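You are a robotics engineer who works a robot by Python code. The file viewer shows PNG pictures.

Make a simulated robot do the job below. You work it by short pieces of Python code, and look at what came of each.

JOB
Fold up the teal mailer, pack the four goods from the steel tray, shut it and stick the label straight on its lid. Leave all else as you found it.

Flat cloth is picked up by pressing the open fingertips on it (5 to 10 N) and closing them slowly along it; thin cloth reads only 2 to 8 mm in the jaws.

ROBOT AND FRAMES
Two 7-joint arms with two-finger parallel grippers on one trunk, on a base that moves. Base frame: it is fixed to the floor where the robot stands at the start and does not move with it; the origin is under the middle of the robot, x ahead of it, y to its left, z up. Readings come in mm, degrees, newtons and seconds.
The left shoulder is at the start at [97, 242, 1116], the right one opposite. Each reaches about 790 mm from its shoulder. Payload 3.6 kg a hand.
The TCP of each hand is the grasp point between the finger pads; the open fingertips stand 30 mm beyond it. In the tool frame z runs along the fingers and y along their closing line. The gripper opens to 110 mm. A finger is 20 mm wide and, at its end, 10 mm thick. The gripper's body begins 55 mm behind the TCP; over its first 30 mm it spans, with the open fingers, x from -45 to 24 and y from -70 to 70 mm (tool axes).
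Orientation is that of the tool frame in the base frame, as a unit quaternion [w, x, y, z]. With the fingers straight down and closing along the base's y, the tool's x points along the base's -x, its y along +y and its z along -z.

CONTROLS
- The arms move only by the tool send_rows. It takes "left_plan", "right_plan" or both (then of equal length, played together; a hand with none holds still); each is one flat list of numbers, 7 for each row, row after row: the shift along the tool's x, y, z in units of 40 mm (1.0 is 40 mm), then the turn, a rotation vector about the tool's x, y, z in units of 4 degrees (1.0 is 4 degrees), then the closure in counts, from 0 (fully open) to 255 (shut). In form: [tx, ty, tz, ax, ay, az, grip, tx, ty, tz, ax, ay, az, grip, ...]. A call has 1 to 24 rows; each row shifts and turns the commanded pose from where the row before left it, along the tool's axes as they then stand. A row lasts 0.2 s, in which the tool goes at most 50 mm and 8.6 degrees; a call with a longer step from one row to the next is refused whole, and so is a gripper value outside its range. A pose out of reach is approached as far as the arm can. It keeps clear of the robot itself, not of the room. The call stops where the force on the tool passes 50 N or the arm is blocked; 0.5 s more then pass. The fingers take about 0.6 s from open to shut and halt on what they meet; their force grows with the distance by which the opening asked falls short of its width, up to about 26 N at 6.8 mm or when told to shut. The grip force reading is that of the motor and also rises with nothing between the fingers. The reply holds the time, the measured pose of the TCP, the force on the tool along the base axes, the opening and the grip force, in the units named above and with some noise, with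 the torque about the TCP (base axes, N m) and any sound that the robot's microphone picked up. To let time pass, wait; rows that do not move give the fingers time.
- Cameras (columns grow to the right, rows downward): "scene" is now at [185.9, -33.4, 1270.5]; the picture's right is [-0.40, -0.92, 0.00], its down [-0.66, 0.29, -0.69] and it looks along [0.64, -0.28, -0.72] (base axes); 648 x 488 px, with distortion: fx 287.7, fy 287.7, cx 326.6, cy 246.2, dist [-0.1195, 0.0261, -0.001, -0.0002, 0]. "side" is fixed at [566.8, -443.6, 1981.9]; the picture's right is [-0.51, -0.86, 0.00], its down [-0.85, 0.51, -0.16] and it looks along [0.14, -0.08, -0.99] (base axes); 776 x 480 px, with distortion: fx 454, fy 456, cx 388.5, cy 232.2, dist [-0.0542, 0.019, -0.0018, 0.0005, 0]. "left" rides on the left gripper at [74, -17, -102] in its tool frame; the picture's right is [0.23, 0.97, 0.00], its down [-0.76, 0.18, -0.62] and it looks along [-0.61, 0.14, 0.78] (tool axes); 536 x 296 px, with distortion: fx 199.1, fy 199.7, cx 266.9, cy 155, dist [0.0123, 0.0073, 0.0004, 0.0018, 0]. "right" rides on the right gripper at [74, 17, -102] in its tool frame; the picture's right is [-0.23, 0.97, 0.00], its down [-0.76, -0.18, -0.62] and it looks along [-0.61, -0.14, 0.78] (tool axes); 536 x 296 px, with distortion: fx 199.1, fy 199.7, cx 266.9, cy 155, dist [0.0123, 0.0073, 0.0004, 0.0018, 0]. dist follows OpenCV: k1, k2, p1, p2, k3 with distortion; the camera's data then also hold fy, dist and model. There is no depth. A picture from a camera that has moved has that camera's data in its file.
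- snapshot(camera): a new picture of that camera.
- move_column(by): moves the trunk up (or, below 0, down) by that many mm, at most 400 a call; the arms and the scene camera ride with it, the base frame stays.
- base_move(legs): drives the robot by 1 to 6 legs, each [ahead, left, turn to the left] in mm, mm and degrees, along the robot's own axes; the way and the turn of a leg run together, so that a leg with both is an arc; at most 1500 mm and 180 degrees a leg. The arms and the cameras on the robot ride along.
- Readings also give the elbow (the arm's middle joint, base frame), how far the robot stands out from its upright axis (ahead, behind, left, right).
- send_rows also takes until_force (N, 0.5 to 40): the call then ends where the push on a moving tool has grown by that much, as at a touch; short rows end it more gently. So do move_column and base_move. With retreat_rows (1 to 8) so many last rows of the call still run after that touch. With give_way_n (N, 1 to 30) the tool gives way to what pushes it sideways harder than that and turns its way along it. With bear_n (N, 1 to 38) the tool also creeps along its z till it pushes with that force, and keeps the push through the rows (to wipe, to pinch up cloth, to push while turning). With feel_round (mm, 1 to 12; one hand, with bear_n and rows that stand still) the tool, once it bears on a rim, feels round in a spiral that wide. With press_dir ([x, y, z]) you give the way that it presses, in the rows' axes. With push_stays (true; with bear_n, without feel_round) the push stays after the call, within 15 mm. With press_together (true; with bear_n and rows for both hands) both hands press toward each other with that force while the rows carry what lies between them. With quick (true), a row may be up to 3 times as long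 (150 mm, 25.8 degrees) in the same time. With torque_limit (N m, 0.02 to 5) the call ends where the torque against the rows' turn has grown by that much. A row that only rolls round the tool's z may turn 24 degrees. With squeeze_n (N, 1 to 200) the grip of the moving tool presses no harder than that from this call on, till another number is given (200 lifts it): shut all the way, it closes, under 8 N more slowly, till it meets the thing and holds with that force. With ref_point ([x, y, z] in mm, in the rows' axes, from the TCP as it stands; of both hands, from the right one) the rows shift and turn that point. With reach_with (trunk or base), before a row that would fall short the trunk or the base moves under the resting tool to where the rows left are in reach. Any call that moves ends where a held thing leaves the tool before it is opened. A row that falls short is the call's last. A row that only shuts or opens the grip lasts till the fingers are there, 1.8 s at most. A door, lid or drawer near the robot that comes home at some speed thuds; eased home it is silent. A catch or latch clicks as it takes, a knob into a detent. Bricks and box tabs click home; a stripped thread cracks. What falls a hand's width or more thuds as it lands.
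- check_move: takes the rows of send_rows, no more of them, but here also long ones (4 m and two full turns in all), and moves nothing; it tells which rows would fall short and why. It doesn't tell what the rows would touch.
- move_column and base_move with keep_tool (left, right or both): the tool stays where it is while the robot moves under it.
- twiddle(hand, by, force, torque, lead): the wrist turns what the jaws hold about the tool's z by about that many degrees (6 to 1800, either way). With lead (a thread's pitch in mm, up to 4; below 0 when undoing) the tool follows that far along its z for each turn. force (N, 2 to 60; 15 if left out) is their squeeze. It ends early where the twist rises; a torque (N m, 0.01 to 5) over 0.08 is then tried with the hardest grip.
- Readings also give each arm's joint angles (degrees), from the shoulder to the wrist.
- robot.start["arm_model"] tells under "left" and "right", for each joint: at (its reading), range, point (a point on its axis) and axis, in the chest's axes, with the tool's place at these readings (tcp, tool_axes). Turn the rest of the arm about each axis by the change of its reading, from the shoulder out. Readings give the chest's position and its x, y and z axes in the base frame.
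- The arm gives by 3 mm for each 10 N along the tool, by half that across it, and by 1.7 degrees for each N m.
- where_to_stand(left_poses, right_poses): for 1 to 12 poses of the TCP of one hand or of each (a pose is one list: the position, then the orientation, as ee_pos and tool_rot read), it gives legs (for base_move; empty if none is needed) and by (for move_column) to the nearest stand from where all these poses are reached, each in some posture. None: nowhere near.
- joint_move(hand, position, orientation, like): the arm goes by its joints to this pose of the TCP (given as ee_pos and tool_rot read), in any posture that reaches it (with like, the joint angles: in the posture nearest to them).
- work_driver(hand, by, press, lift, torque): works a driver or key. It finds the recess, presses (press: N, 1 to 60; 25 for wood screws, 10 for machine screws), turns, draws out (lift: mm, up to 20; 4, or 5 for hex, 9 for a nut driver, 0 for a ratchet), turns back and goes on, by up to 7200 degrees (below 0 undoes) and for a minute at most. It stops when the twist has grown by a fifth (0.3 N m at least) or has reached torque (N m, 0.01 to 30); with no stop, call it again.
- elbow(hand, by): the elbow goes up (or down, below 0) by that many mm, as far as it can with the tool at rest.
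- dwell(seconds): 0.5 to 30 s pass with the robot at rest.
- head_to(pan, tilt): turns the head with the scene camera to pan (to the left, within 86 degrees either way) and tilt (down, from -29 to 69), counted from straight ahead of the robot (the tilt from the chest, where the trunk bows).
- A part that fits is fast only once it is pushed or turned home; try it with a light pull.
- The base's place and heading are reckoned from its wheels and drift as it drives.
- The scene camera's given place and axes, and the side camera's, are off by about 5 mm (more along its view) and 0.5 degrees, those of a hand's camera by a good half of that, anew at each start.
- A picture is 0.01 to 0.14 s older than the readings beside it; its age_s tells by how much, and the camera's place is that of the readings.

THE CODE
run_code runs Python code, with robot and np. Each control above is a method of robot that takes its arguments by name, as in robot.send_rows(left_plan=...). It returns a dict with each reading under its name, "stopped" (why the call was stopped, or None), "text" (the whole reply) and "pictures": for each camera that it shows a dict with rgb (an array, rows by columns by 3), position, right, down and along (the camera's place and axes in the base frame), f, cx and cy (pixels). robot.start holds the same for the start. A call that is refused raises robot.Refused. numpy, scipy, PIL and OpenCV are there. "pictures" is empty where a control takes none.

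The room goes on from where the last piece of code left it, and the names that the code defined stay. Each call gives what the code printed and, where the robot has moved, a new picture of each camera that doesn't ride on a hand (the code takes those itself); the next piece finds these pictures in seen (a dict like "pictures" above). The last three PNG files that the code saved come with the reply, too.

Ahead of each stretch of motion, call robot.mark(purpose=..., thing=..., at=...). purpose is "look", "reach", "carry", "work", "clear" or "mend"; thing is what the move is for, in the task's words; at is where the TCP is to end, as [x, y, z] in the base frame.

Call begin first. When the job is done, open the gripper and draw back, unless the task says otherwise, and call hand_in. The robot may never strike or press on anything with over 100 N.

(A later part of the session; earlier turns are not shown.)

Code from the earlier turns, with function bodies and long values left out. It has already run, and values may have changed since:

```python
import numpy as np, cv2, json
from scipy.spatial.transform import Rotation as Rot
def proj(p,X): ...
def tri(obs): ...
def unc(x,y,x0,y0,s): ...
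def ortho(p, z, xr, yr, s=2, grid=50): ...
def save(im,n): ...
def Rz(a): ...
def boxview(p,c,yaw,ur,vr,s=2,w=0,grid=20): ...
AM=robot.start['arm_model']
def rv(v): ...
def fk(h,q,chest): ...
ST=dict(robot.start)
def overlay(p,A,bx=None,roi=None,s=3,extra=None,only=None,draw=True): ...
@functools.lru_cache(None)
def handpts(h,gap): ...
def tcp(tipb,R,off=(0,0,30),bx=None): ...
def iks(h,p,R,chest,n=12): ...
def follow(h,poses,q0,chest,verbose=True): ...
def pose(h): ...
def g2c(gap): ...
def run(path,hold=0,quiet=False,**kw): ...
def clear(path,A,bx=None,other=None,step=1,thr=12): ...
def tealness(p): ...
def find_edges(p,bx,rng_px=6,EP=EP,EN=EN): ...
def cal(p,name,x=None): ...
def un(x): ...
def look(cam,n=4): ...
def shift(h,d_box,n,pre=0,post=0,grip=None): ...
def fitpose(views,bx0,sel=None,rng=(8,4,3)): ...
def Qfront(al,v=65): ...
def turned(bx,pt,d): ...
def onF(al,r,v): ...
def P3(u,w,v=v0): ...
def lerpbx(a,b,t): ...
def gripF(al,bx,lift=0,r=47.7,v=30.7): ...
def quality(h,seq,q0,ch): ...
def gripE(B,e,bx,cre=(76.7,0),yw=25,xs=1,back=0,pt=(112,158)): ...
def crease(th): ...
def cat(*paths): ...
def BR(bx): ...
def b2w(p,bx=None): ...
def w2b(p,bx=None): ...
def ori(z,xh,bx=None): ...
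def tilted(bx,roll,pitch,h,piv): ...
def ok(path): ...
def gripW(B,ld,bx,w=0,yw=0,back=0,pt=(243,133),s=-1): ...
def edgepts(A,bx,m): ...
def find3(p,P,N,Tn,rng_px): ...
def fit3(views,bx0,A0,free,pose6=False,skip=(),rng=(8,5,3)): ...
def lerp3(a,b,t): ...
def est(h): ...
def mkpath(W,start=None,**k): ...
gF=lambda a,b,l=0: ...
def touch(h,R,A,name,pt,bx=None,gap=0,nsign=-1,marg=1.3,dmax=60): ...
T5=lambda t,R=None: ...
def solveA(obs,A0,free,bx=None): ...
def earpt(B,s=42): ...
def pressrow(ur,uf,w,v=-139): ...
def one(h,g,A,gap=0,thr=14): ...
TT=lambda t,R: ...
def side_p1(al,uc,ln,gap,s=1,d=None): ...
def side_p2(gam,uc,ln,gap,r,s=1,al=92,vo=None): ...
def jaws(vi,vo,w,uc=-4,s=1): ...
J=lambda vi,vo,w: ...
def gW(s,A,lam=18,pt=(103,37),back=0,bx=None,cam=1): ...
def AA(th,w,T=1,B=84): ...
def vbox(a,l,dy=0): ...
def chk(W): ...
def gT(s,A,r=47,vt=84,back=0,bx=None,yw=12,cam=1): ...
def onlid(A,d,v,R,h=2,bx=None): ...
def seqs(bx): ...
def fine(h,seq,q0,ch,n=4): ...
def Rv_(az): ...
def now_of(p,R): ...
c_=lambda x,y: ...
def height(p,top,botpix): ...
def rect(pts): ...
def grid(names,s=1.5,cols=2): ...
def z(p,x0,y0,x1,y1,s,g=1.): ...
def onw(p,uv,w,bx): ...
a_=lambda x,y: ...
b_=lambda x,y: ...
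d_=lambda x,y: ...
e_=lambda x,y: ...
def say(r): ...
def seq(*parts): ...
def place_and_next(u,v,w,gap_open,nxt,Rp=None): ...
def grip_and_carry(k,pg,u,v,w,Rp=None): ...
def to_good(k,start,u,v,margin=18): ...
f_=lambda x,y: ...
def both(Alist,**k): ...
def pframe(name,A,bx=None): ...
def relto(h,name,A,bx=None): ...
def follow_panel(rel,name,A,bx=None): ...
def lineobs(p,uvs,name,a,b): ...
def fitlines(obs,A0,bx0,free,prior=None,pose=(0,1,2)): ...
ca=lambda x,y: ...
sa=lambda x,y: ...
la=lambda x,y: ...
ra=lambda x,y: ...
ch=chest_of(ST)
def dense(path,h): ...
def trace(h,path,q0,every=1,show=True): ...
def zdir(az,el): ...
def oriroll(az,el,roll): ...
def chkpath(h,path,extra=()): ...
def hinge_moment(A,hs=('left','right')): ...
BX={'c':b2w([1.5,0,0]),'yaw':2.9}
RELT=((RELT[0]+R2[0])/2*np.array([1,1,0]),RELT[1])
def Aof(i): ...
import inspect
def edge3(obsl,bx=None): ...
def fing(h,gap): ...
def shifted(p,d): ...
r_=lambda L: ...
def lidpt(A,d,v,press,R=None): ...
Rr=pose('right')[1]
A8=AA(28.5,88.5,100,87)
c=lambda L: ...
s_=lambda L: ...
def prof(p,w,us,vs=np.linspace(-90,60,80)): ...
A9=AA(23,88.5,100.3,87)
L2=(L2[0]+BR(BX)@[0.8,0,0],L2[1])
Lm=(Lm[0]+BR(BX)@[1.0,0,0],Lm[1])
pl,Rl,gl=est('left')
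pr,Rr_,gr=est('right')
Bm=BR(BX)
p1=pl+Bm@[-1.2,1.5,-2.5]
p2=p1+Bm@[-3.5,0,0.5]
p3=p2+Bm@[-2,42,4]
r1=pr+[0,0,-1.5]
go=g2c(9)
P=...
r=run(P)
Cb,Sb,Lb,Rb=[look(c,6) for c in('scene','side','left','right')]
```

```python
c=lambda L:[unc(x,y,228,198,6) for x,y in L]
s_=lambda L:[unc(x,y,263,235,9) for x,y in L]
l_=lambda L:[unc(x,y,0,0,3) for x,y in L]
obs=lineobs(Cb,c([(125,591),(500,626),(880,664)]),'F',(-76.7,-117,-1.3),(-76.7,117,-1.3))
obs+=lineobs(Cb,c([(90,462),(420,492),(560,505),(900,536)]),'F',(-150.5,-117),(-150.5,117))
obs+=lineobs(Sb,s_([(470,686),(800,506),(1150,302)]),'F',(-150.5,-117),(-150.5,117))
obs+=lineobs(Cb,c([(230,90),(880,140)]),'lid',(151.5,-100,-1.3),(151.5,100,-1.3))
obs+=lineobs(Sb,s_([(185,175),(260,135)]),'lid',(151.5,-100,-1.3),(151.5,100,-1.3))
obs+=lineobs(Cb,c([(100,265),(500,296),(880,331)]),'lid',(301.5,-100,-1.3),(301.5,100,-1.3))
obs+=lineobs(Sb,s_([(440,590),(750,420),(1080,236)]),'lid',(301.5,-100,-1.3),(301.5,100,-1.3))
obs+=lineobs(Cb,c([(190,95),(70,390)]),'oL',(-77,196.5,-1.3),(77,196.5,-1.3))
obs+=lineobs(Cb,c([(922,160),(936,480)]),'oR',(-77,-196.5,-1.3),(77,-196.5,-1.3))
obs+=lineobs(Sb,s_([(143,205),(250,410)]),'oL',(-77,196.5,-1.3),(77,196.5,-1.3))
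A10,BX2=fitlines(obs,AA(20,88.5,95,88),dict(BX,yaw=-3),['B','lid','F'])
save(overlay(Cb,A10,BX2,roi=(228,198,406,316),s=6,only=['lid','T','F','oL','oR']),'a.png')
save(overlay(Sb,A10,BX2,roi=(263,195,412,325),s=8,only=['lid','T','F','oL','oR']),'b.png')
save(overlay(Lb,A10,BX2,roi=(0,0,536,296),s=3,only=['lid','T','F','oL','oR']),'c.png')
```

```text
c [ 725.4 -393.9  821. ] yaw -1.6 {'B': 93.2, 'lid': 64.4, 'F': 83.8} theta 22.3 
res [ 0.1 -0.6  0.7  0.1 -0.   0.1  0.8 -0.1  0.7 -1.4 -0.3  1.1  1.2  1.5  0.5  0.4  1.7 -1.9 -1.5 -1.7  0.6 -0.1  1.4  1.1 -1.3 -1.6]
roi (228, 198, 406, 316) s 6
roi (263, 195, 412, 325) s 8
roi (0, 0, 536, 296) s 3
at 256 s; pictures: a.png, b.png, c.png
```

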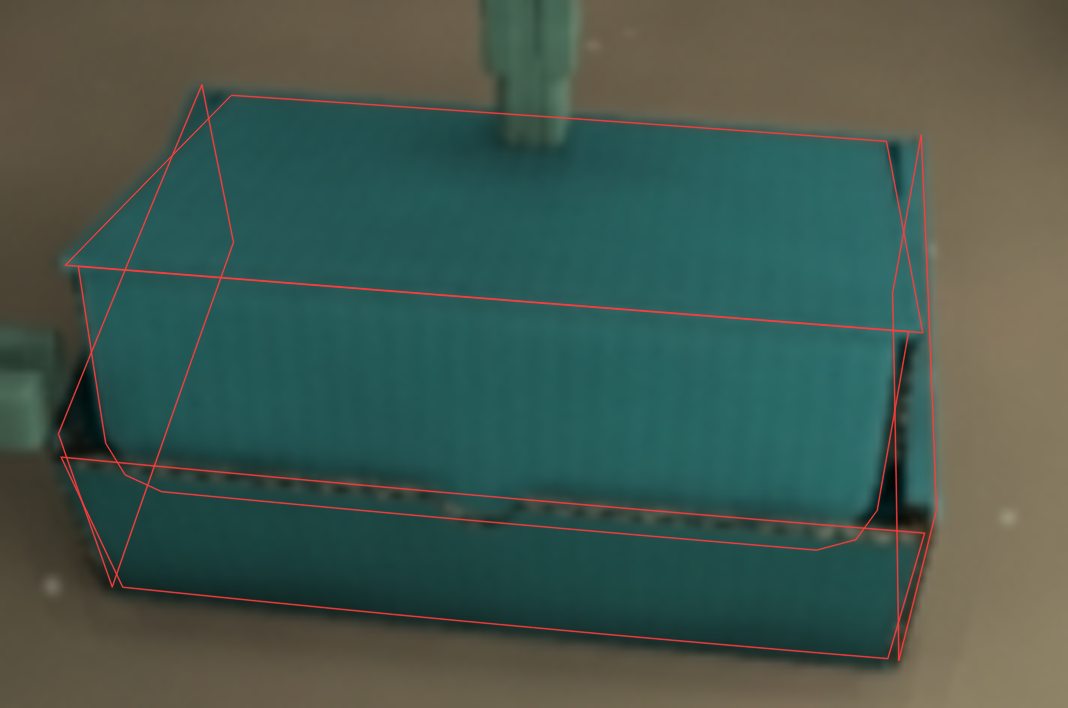

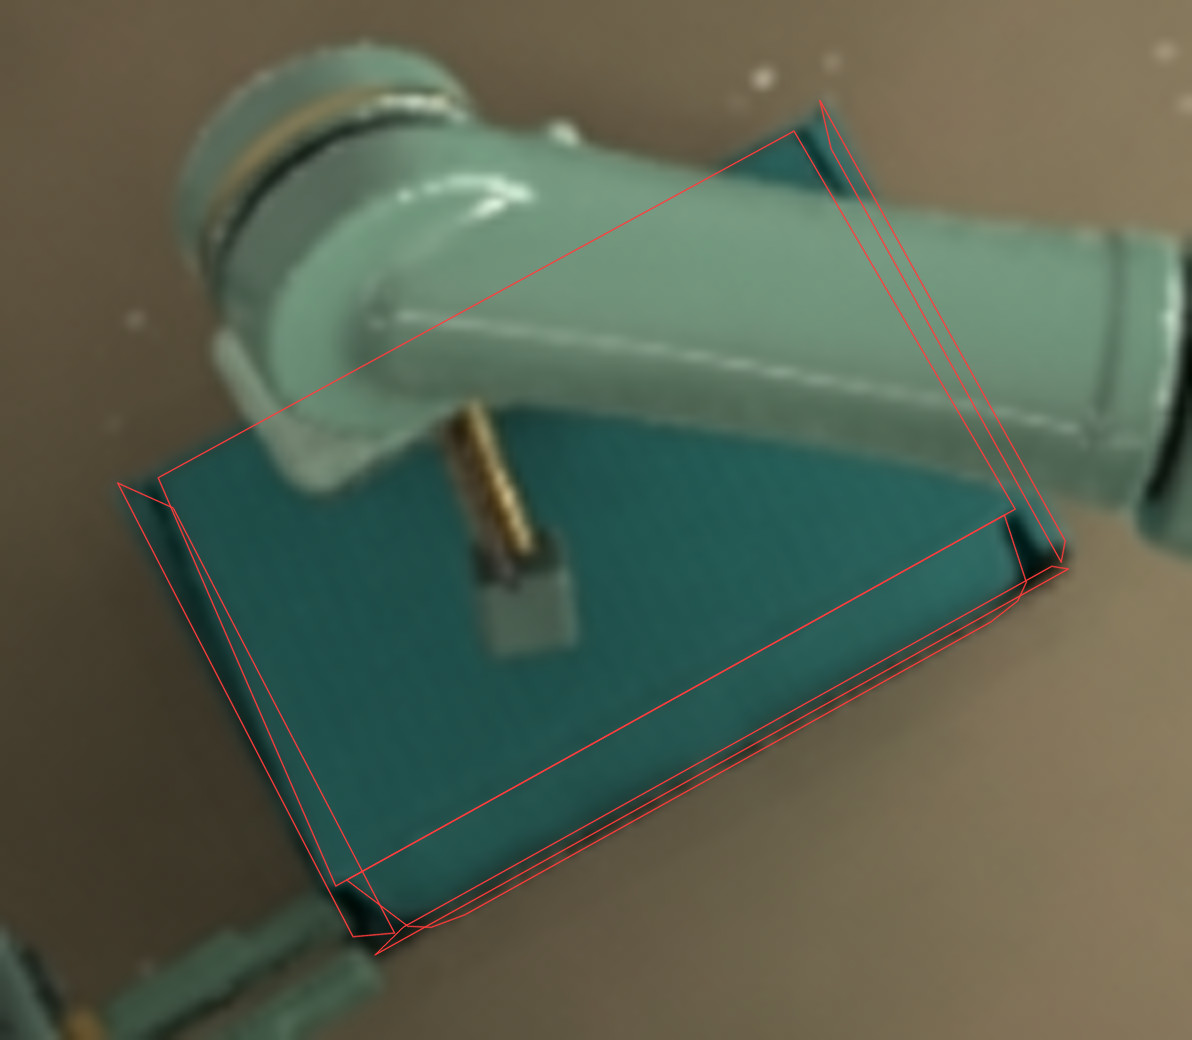

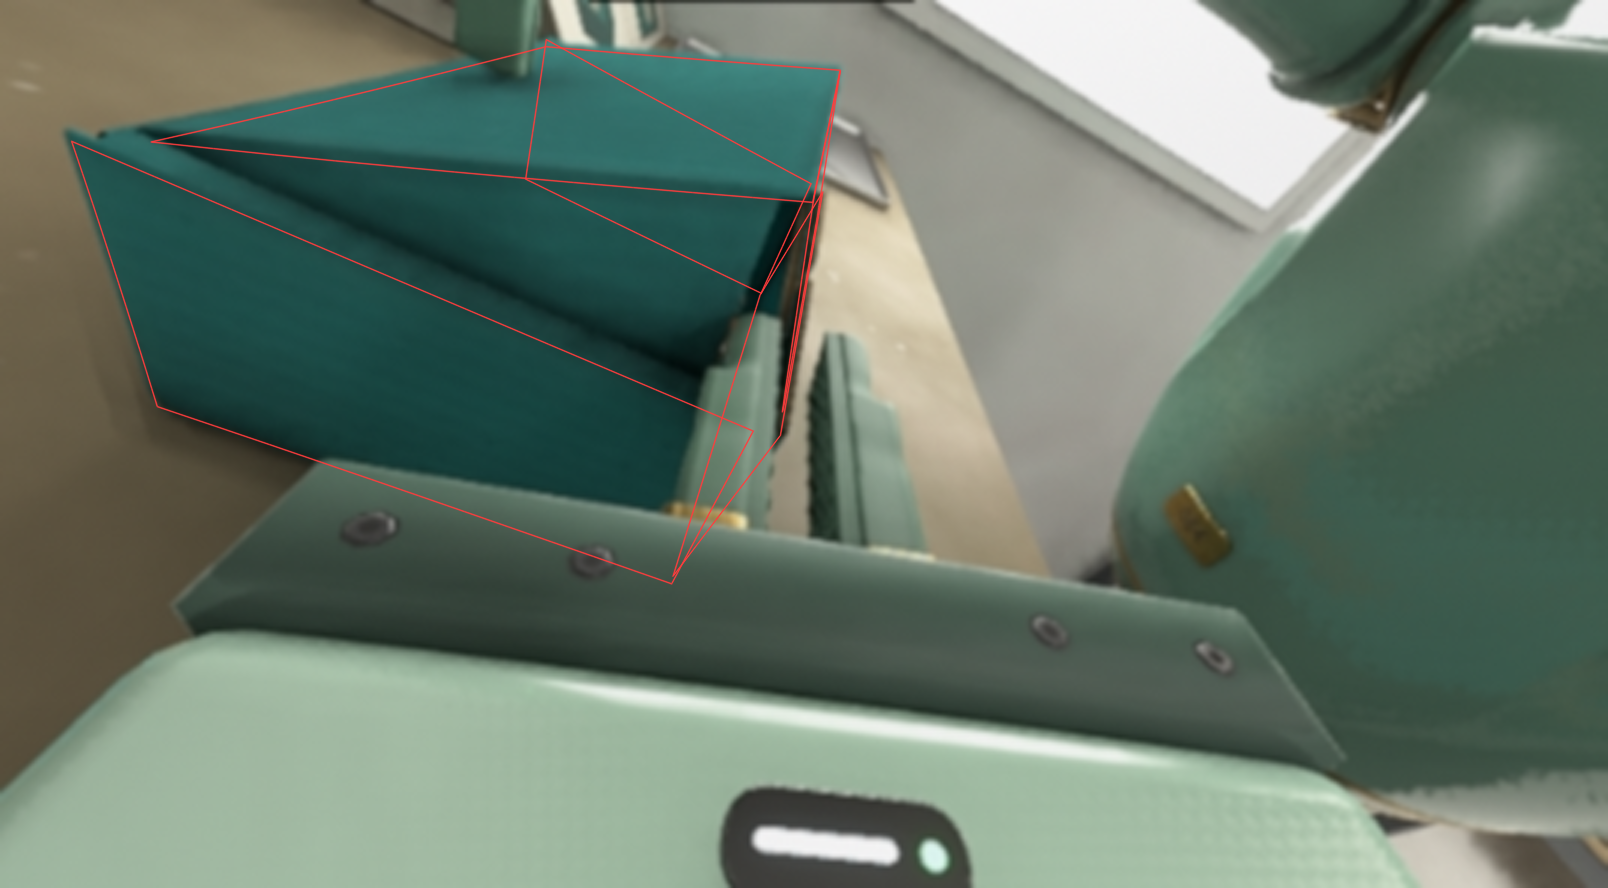

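```python
BX=BX2; Bm=BR(BX)
pr,Rr_,gr=est('right'); print(w2b(pr+Rr_@[0,0,30]))
tgt=pr+Bm@[-2.5,0,-18]
P=mkpath({'right':[(pr+Bm@[-1.8,0,-9],Rr_),(tgt,Rr_)]},n=8,ease=False)
robot.mark(purpose='work',thing='lid of the teal mailer',at=[float(x) for x in tgt])
r=run(P,hold=2,until_force=24); say(r)
Cb,Sb,Lb,Rb=[look(c,6) for c in('scene','side','left','right')]
A11=AA(0,88.5,90,90)
save(overlay(Cb,A11,roi=(228,198,406,316),s=6,draw=False),'a.png')
save(overlay(Rb,A11,roi=(0,0,536,296),s=3,draw=False),'b.png')
save(overlay(Lb,A11,roi=(0,0,536,296),s=3,draw=False),'c.png')
```

```text
[50.6  2.8 89.7]
t=258.0 stopped=None
 l tcp [ 648.  -245.1  919.3] tip(box) [-79.7 116.7  96.9] F(box) [-0.3  0.1  0.4] gap 9.8 gf 0.1 q [  52   52  -52   88  -50   76 -104]
 r tcp [ 773.1 -393.4  927.4] tip(box) [47.8  1.9 76.4] F(box) [-2.5  2.  14.3] gap 0.0 gf 20.8 q [  93   -7  -67   44  109 -124   92]
 | left_mean force: [-0.41, 0.1, -0.26]
 | right_mean force: [-2.69, 1.29, 13.63]
 | right joints allow a turn about the tool's z of: [80.0, -260.0]
roi (228, 198, 406, 316) s 6
roi (0, 0, 536, 296) s 3
roi (0, 0, 536, 296) s 3
at 258 s; pictures: scene, side, a.png, b.png, c.png
```

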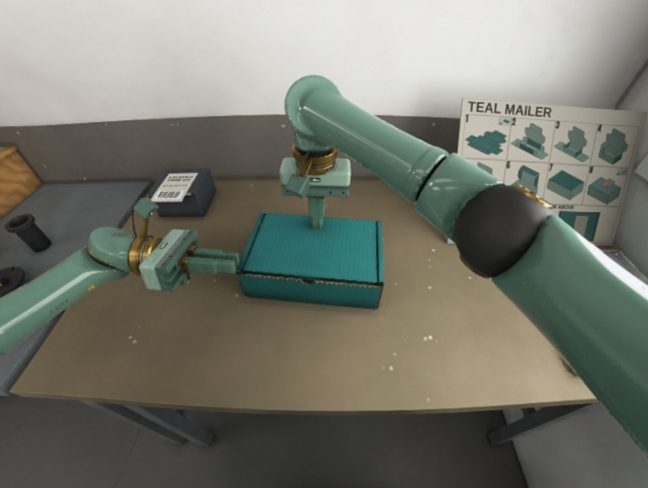

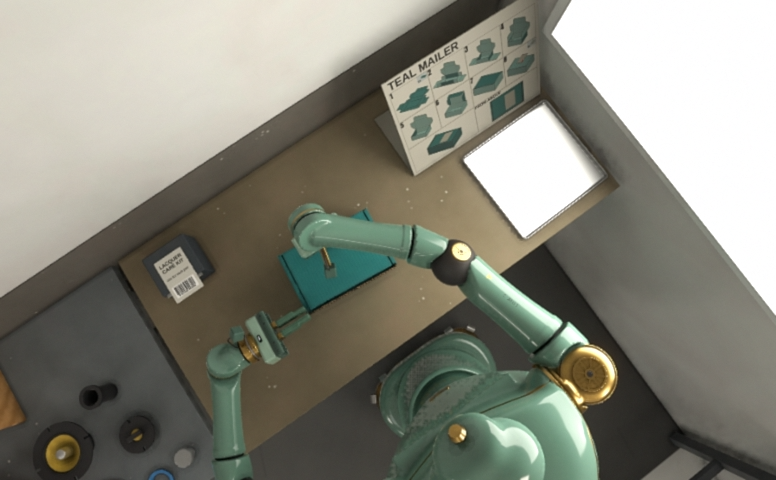

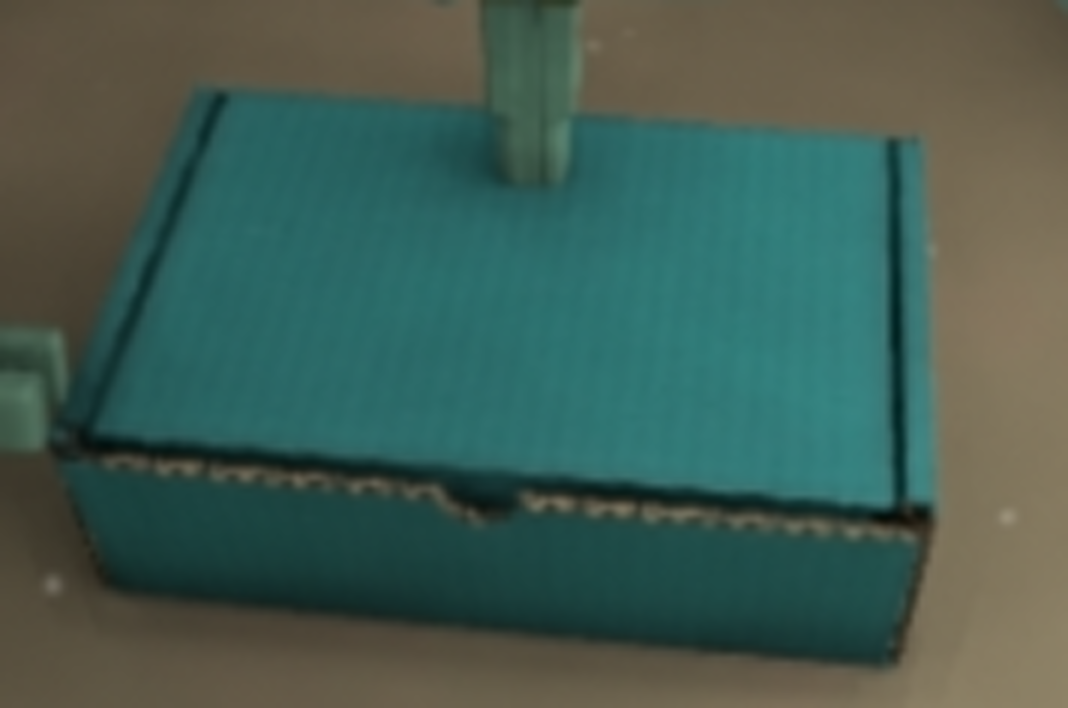

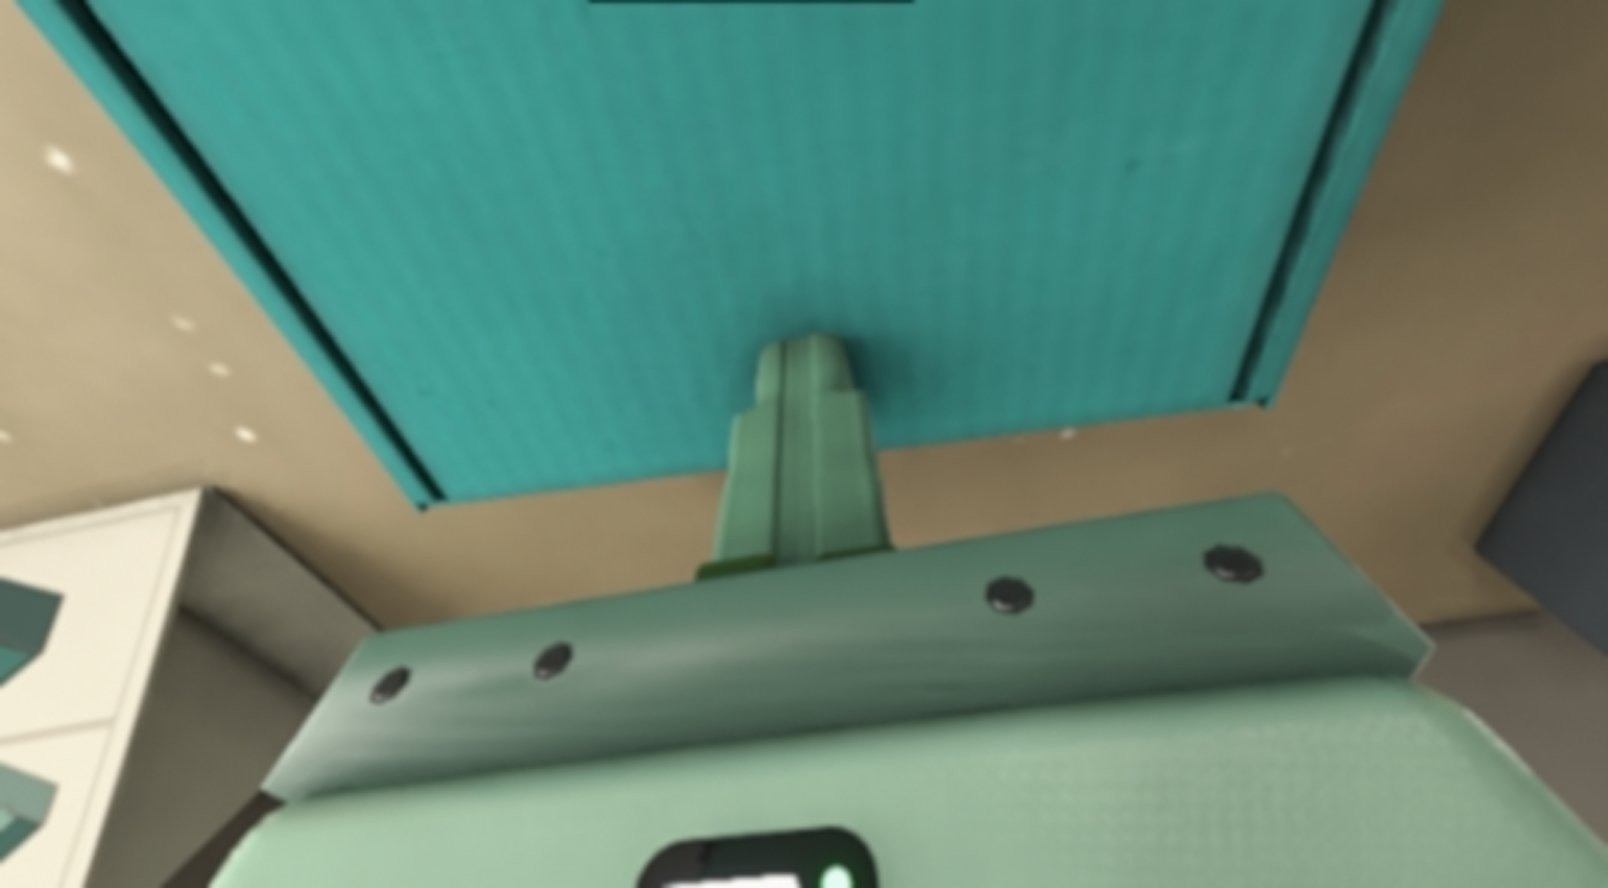

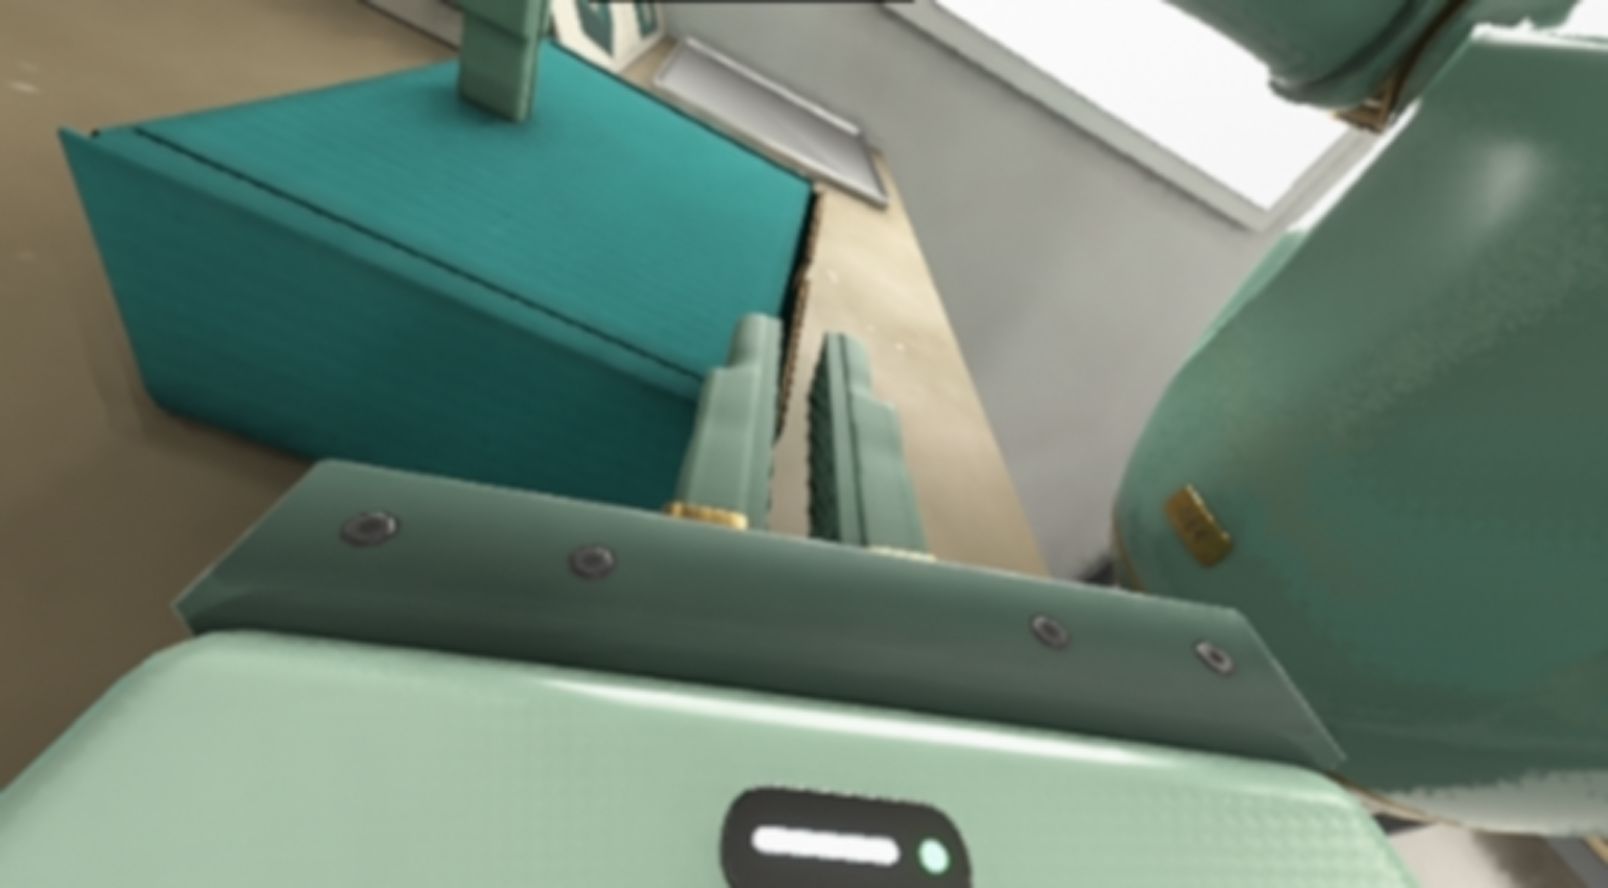

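```python
Cb,Sb=[look(c,12) for c in('scene','side')]
save(z(Sb,380,0,550,180,7),'a.png')
save(np.hstack([z(Sb,135,225,225,315,9),z(Cb,135,150,225,240,9)]),'b.png')
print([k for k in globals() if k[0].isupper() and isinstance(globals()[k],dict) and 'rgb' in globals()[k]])
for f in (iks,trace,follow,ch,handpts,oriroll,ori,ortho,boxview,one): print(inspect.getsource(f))
```

```text
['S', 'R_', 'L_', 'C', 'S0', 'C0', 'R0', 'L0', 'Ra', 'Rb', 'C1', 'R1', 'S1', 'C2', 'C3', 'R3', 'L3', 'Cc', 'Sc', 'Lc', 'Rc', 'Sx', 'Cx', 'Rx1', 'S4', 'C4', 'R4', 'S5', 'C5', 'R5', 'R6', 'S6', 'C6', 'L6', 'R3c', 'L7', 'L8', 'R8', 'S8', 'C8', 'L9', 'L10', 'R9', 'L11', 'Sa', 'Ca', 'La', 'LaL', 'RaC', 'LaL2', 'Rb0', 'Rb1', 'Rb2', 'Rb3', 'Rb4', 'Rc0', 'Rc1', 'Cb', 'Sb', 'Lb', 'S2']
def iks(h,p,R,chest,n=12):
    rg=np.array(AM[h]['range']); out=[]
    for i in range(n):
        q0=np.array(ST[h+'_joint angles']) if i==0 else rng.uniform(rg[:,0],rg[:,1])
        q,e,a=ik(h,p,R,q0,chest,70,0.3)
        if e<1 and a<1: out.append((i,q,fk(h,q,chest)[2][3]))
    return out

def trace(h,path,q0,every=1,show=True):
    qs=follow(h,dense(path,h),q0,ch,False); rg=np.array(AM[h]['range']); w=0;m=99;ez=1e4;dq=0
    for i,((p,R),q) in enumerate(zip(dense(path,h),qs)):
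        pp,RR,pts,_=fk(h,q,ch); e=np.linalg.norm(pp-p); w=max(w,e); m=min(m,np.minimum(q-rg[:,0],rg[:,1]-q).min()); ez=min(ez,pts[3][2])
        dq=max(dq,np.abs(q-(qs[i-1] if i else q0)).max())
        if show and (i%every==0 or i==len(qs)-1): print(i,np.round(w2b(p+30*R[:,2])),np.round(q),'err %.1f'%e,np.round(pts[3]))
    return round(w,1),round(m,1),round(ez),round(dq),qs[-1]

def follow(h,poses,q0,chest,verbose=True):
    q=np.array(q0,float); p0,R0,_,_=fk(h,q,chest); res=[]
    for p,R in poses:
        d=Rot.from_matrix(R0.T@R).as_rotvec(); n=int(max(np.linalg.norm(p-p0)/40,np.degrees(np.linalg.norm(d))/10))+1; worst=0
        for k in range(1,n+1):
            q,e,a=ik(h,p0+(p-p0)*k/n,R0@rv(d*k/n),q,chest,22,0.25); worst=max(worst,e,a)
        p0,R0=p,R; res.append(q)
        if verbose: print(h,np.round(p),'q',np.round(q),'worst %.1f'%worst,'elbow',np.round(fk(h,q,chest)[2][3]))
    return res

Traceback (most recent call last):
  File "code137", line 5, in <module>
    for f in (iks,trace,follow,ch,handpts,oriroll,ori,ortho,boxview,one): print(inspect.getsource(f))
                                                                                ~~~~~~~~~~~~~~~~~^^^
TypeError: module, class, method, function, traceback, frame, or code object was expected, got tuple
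at 258 s; pictures: a.png, b.png
```

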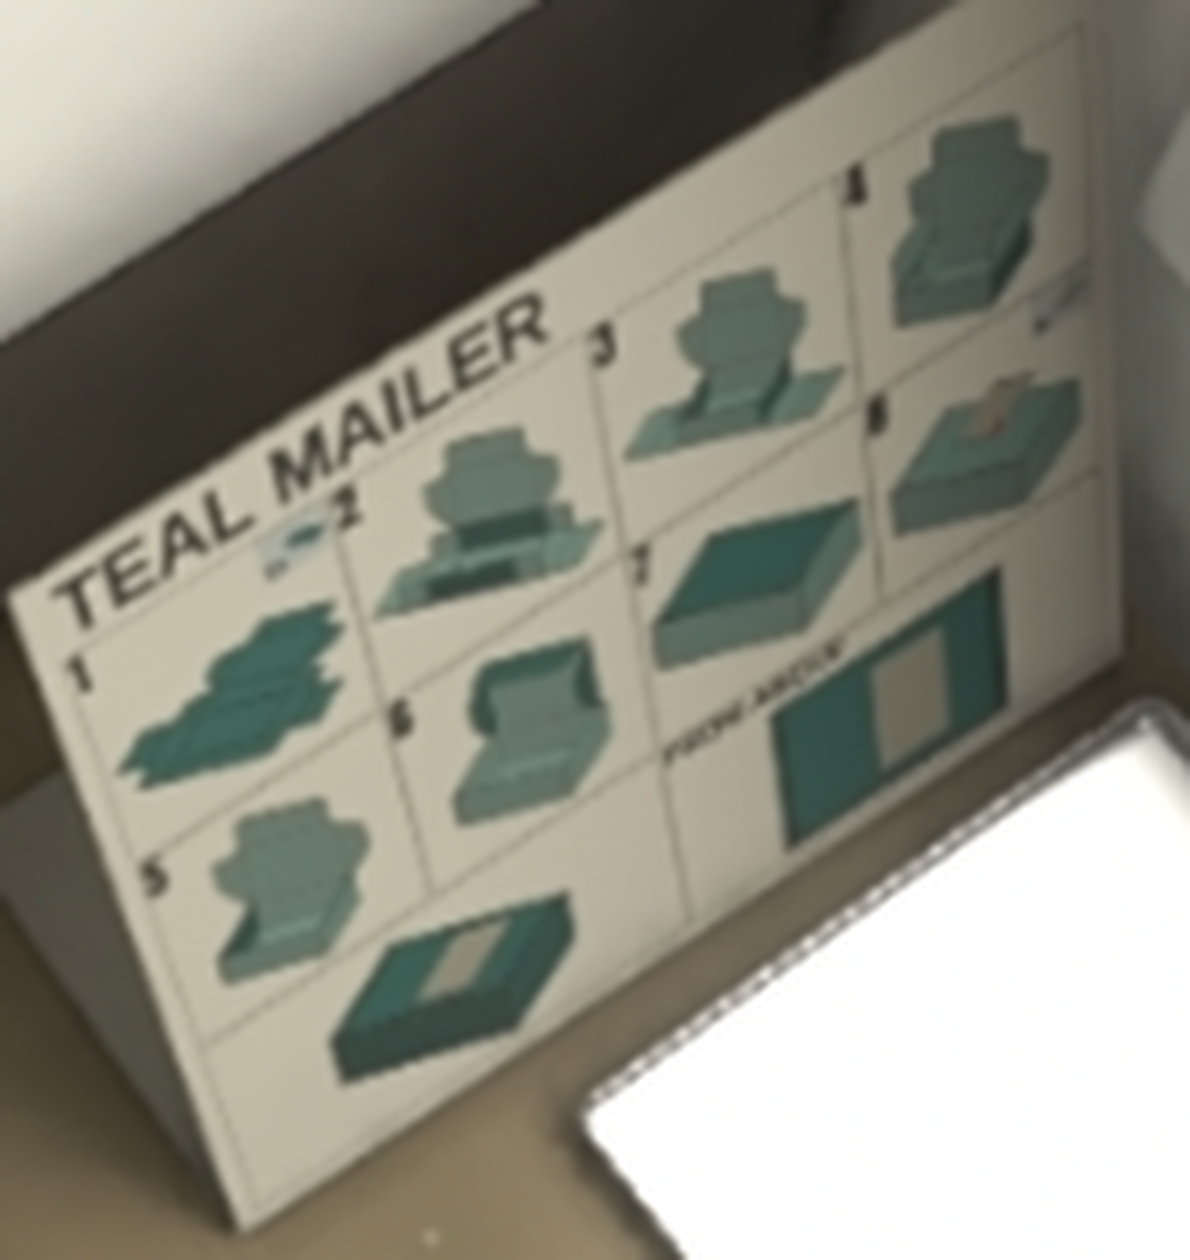

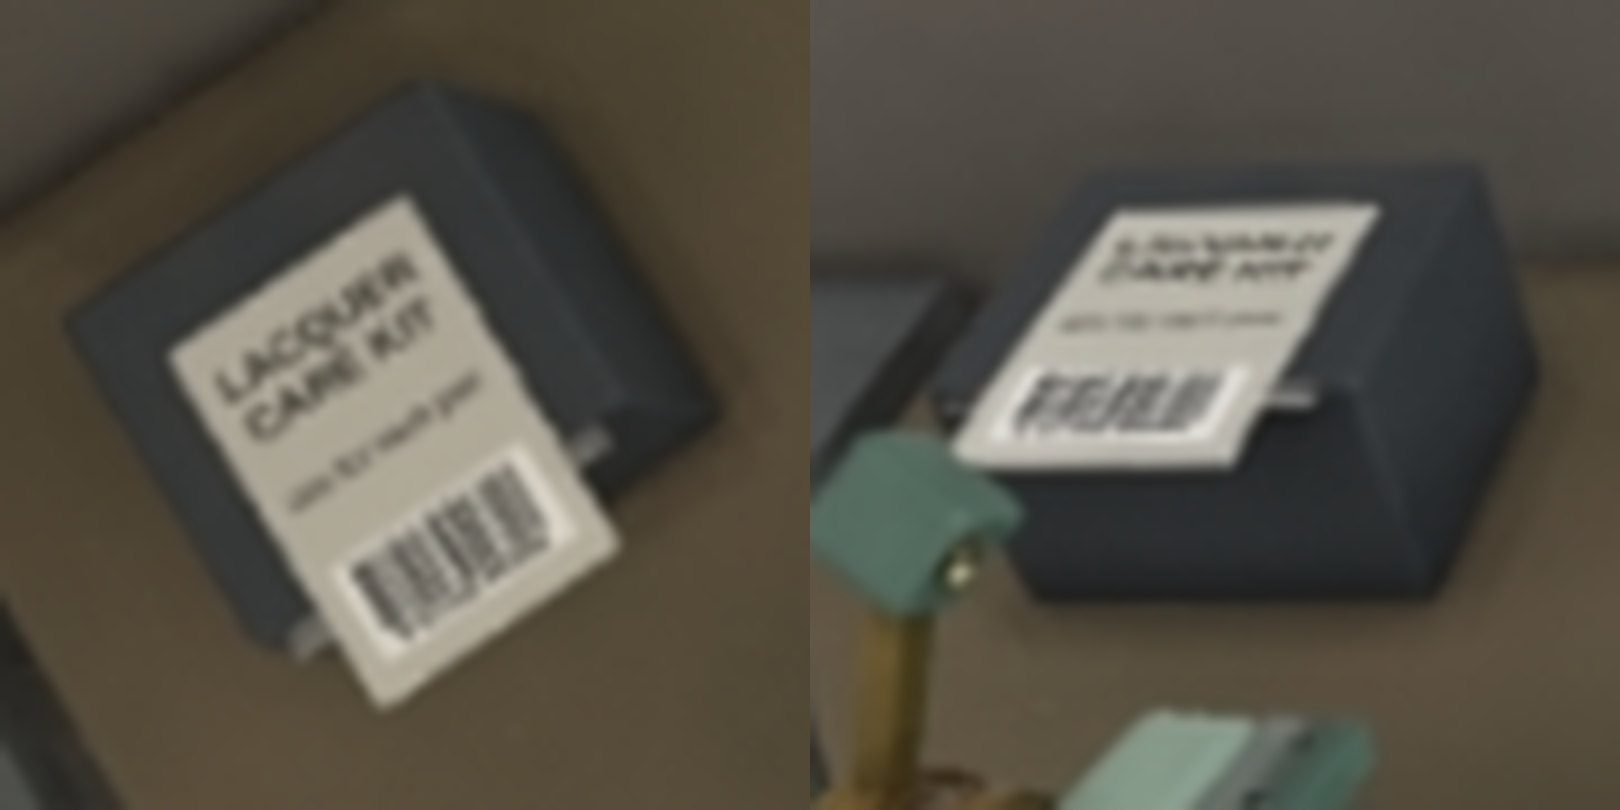

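```python
H=cv2.getPerspectiveTransform(np.float32([(770,712),(1003,565),(1010,705),(787,855)]),np.float32([(78,122),(78,-122),(-78,-122),(-78,122)]))
print(cv2.perspectiveTransform(np.float32([[(868,665),(945,622),(950,728),(882,772)]]),H).round())
sS=[(167,353),(408,195),(622,547),(385,712)]; sC=[(1115,212),(1382,205),(1235,466),(950,464)]
LAB=[]
for a,b in zip(sS,sC):
    X=tri([(Sb,unc(*a,135,225,9)),(Cb,unc(b[0]-810,b[1],135,150,9))]) if True else None
    print(X); LAB.append(X)
print(ch, ST.keys())
im=[]
for nm in('LaL','LaL2','RaC'):
    p=globals()[nm]; print(nm,np.round(p['position']),np.round(p['along'],2)); im.append(p['rgb'])
save(cv2.resize(np.vstack(im),None,fx=2,fy=2,interpolation=cv2.INTER_CUBIC),'a.png')
```

```text
[[[ 63.  25.]
  [ 57. -57.]
  [-59. -55.]
  [-57.  20.]]]
(array([941.1,  -1.3, 895.6]), [0.5, 0.5])
(array([945.9, -79. , 896.2]), [0.3, 0.3])
(array([833. , -85.7, 892.3]), [0.8, 0.8])
(array([826.3, -11.4, 894.9]), [1.4, 1.4])
(array([ 239.6, -449.6, 1122.4]), array([[ 1. , -0.1,  0.2],
       [ 0.1,  1. ,  0. ],
       [-0.2, -0. ,  1. ]])) dict_keys(['stopped', 'text', 'clock', 'left_ee_pos', 'left_tool_rot', 'left_force', 'left_wrist_torque', 'left_finger_gap', 'left_finger_force', 'left_joint angles', 'left_elbow', 'right_ee_pos', 'right_tool_rot', 'right_force', 'right_wrist_torque', 'right_finger_gap', 'right_finger_force', 'right_joint angles', 'right_elbow', 'trunk travel left (down, up)', 'robot x, y, heading', 'stands out', 'chest position', 'chest axes', 'head pan, tilt', 'pictures', 'arm_model', "left joints allow a turn about the tool's z of", "right joints allow a turn about the tool's z of", 'stopped in row 3 (right hand)', 'left_mean force', 'right_mean force', 'right_still pressing with', 'left hand out of reach, approached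 as far as the arm can', 'stopped in row 5 (left hand)', 'stopped in row 6 (left hand)', 'left_still pressing with', 'heard', 'stopped in row 6 (right hand)'])
LaL [ 647. -318. 1108.] [ 0.8  0.2 -0.6]
LaL2 [ 549. -331.  961.] [1.  0.3 0.1]
RaC [ 659. -495. 1107.] [ 0.8 -0.1 -0.6]
at 258 s; pictures: a.png
```

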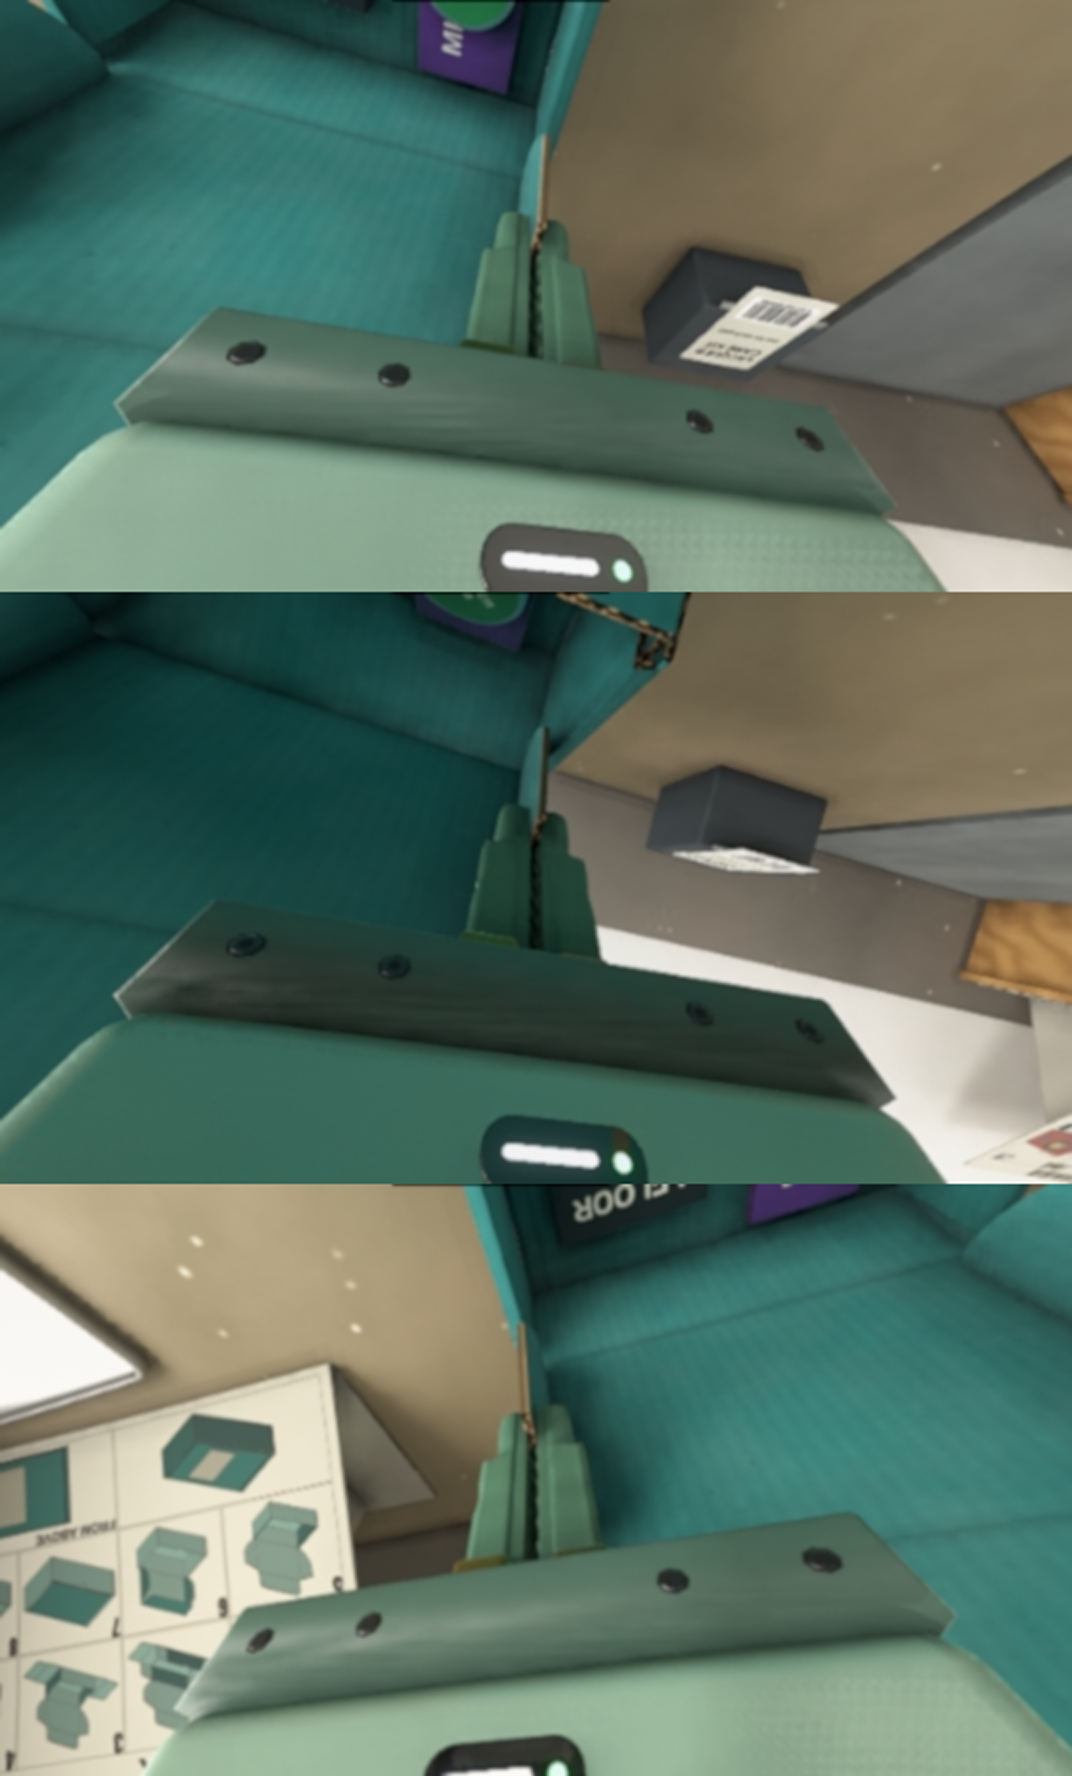

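```python
ch=(np.array(ST['chest position']),np.array(ST['chest axes']).T if np.allclose(np.array(ST['chest axes']).T,ch[1],atol=.08) else np.array(ST['chest axes']))
print(ch, AM['left']['range'], ST['stands out'])
print(fk('left',np.array(ST['left_joint angles']),ch)[0],pose('left')[0])
def Rlab(az,pitch,side=1):
    zz=Rz(az)@np.array([np.cos(np.radians(pitch)),0,-np.sin(np.radians(pitch))]); x=Rz(az)@np.array([0,side,0.]); return np.array([x,np.cross(zz,x),zz]).T
LN=np.array([830,-47.5,893.]); LAZ=3.5
for side in(1,-1):
    Rk=Rlab(LAZ,8,side); pk=LN+Rz(LAZ)@[15,0,0]-30*Rk[:,2]
    Rq=Rlab(BX['yaw'],10,side); pq=tcp((-42,-18,88),Rq)
    pl,Rl=pose('left')
    mid=(np.array([670,-150,945.]),Rot.from_matrix(Rl)*Rot.from_rotvec(0.45*Rot.from_matrix(Rl.T@Rk).as_rotvec()))
    P=seq(({'left':[(mid[0],mid[1].as_matrix()),(pk-60*Rk[:,2],Rk)]},{}),({'left':[(pk,Rk)]},{}),
          ({'left':[(pk+[-20,0,45],Rk),(pq+[10,90,55],Rq),(pq+[0,0,35],Rq)]},{}),({'left':[(pq,Rq)]},{}))
    print('side',side,len(P['left'][0]))
    print(trace('left',P,np.array(ST['left_joint angles']),every=3))
```

```text
(array([ 237.9, -449.8, 1123.9]), array([[ 1. , -0.1,  0.2],
       [ 0.1,  1. ,  0. ],
       [-0.2, -0. ,  1. ]])) [[-66.0, 170.0], [-23.0, 147.0], [-147.0, 147.0], [2.0, 144.0], [-164.0, 164.0], [-164.0, 164.0], [-172.0, 172.0]] [665.0, 307.0, 548.0, 301.0]
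[ 648.5 -245.2  919.9] [ 648.  -245.1  919.3]
side 1 36
0 [-78. 125. 102.] [  49.   53.  -49.   90.  -48.   74. -102.] err 0.0 [359.  38. 966.]
3 [-68. 158. 118.] [ 38.  57. -40.  94. -35.  63. -94.] err 0.0 [321.  50. 961.]
6 [-50. 202. 129.] [ 24.  59. -28. 101. -19.  46. -86.] err 0.0 [280.  56. 955.]
9 [-27. 249. 128.] [ 12.  56. -16. 107.  -2.  24. -77.] err 0.0 [248.  48. 937.]
12 [  5. 294. 114.] [ 11.  48.  -9. 110.   9.  -1. -67.] err 0.0 [245.  22. 906.]
15 [ 35. 329.  93.] [ 16.  39.  -6. 109.  15. -24. -58.] err 0.0 [269. -12. 877.]
18 [ 80. 348.  76.] [ 26.  33.  -9. 100.  16. -32. -55.] err 0.0 [316. -35. 869.]
21 [ 91. 350. 116.] [ 31.  36. -10. 101.  21. -38. -53.] err 0.0 [334. -23. 885.]
24 [ 44. 302. 132.] [ 23.  34.  -8. 117.  21. -49. -48.] err 0.0 [305. -29. 870.]
27 [-10. 174. 141.] [ 20.  20. -19. 133.   9. -69. -43.] err 0.0 [ 298. -105.  830.]
30 [-37.  56. 142.] [ 21.   7. -38. 134.  -8. -80. -36.] err 0.0 [ 309. -181.  816.]
33 [-42. -18. 123.] [ 24.   1. -50. 125. -20. -82. -26.] err 0.0 [ 320. -217.  817.]
34 [-42. -18.  88.] [ 22.   5. -52. 121. -24. -78. -20.] err 0.0 [ 312. -198.  815.]
(np.float64(0.0), np.float64(8.7), 815, 8, array([ 22.5,   4.9, -52.5, 120.9, -24. , -78.3, -20.5]))
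side -1 36
0 [-79. 125.  99.] [  51.   54.  -50.   91.  -52.   73. -102.] err 0.0 [362.  42. 975.]
3 [-70. 158. 107.] [ 50.  62. -47. 100. -57.  61. -98.] err 0.0 [ 335.   68. 1004.]
6 [-53. 203. 110.] [ 50.  71. -46. 109. -68.  44. -90.] err 0.0 [ 306.   88. 1038.]
9 [-30. 250. 108.] [ 53.  78. -53. 116. -98.  26. -65.] err 0.0 [ 287.   98. 1065.]
12 [  3. 295. 100.] [  36.   72.  -37.  117. -155.   30.  -34.] err 0.1 [ 284.   89. 1027.]
15 [ 35. 330.  88.] [  19.   28.    3.  112. -162.   47.  -93.] err 5.0 [287. -53. 851.]
18 [ 80. 348.  76.] [  26.   10.   12.   99. -162.   41. -119.] err 0.9 [ 336. -137.  830.]
21 [ 91. 350. 116.] [  31.   13.   11.  101. -162.   47. -115.] err 12.0 [ 357. -125.  841.]
24 [ 44. 302. 132.] [  23.   13.    7.  118. -162.   56. -108.] err 35.6 [ 319. -126.  828.]
27 [-10. 174. 141.] [  70.   58.  -73.  142. -162.   96.  -34.] err 154.9 [ 384.   54. 1025.]
30 [-37.  56. 142.] [ 150.  -21. -145.  135. -162.   95.   69.] err 32.0 [ 457. -318. 1315.]
33 [-42. -18. 123.] [ 143.  -21. -145.  126. -162.  102.   55.] err 57.1 [ 480. -317. 1287.]
34 [-42. -18.  88.] [ 135.  -21. -145.  122. -162.  105.   55.] err 54.9 [ 499. -315. 1256.]
(np.float64(154.9), np.float64(2.0), 823, 114, array([ 135.3,  -21. , -145. ,  122. , -162. ,  105.1,   54.9]))
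at 258 s; pictures: none, as the robot has not moved
```

```python
Rk=Rlab(LAZ,10,1); pk=LN+Rz(LAZ)@[15,0,0]-30*Rk[:,2]
pl,Rl,_=est('left'); pr,Rr_,_=est('right')
Rd=ori([0,0,-1],[-1,0,0])
mid=(np.array([672,-160,945.]),(Rot.from_matrix(Rl)*Rot.from_rotvec(0.42*Rot.from_matrix(Rl.T@Rk).as_rotvec())).as_matrix())
pre=pk-55*Rk[:,2]
HOV=TT((42,-18,150),Rd)
P=mkpath({'left':[mid+(g2c(20),),(pre,Rk,g2c(30))],'right':[(pr+[0,0,25],Rr_,255),HOV+(g2c(30),)]})
print(len(P['left'][0]),ok(P)); clear(P,A11,thr=15)
print(trace('left',P,np.array(ST['left_joint angles']),every=4))
print(np.round([w2b(p+30*R[:,2]) for p,R in zip(*P['right'][:2])][:10]))
print(chkpath('left',P,[(pk,Rk),(pk+[-20,0,45],Rk),(pq+[10,90,55],Rlab(BX['yaw'],10)),(pq+[0,0,35],Rlab(BX['yaw'],10)),(pq,Rlab(BX['yaw'],10))]))
```

```text
rows 18 check: every row is in reach
19 True
near: {('l', 'fing', 'F'): (12.2, 0), ('l', 'fing', 'lid'): (12.6, 0), ('l', 'fing', 'eFL'): (11.2, 0), ('l', 'fing', 'wL'): (12.7, 0), ('l', 'fing', 'oL'): (9.5, 0), ('l', 'fing', 'sL'): (9.3, 0), ('l', 'fing', 'iL'): (10.4, 0), ('r', 'fing', 'lid'): (0.0, 0)}
0 [-78. 124. 102.] [  49.   53.  -49.   90.  -48.   74. -102.] err 0.0 [360.  38. 966.]
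4 [-60. 169. 123.] [ 34.  57. -36.  97. -30.  57. -90.] err 0.0 [309.  53. 959.]
8 [-30. 229. 129.] [ 17.  57. -21. 105.  -8.  30. -78.] err 0.0 [261.  52. 945.]
12 [ 11. 291. 114.] [ 13.  49. -11. 110.   8.  -4. -64.] err 0.0 [253.  26. 910.]
16 [ 49. 338.  87.] [ 20.  39.  -9. 108.  17. -32. -52.] err 0.0 [287. -12. 880.]
17 [ 56. 346.  82.] [ 22.  37.  -8. 106.  18. -37. -50.] err 0.0 [296. -19. 876.]
(np.float64(0.0), np.float64(33.8), 876, 9, array([ 21.9,  36.7,  -8.4, 106.3,  17.6, -36.9, -50.2]))
[[ 48.   2.  72.]
 [ 48.   2.  75.]
 [ 48.   2.  78.]
 [ 48.   2.  82.]
 [ 48.   2.  87.]
 [ 48.   2.  92.]
 [ 48.   2.  97.]
 [ 48.   1. 102.]
 [ 48.   1. 107.]
 [ 48.  -0. 112.]]
every row is in reach
at 258 s; pictures: scene, side
```

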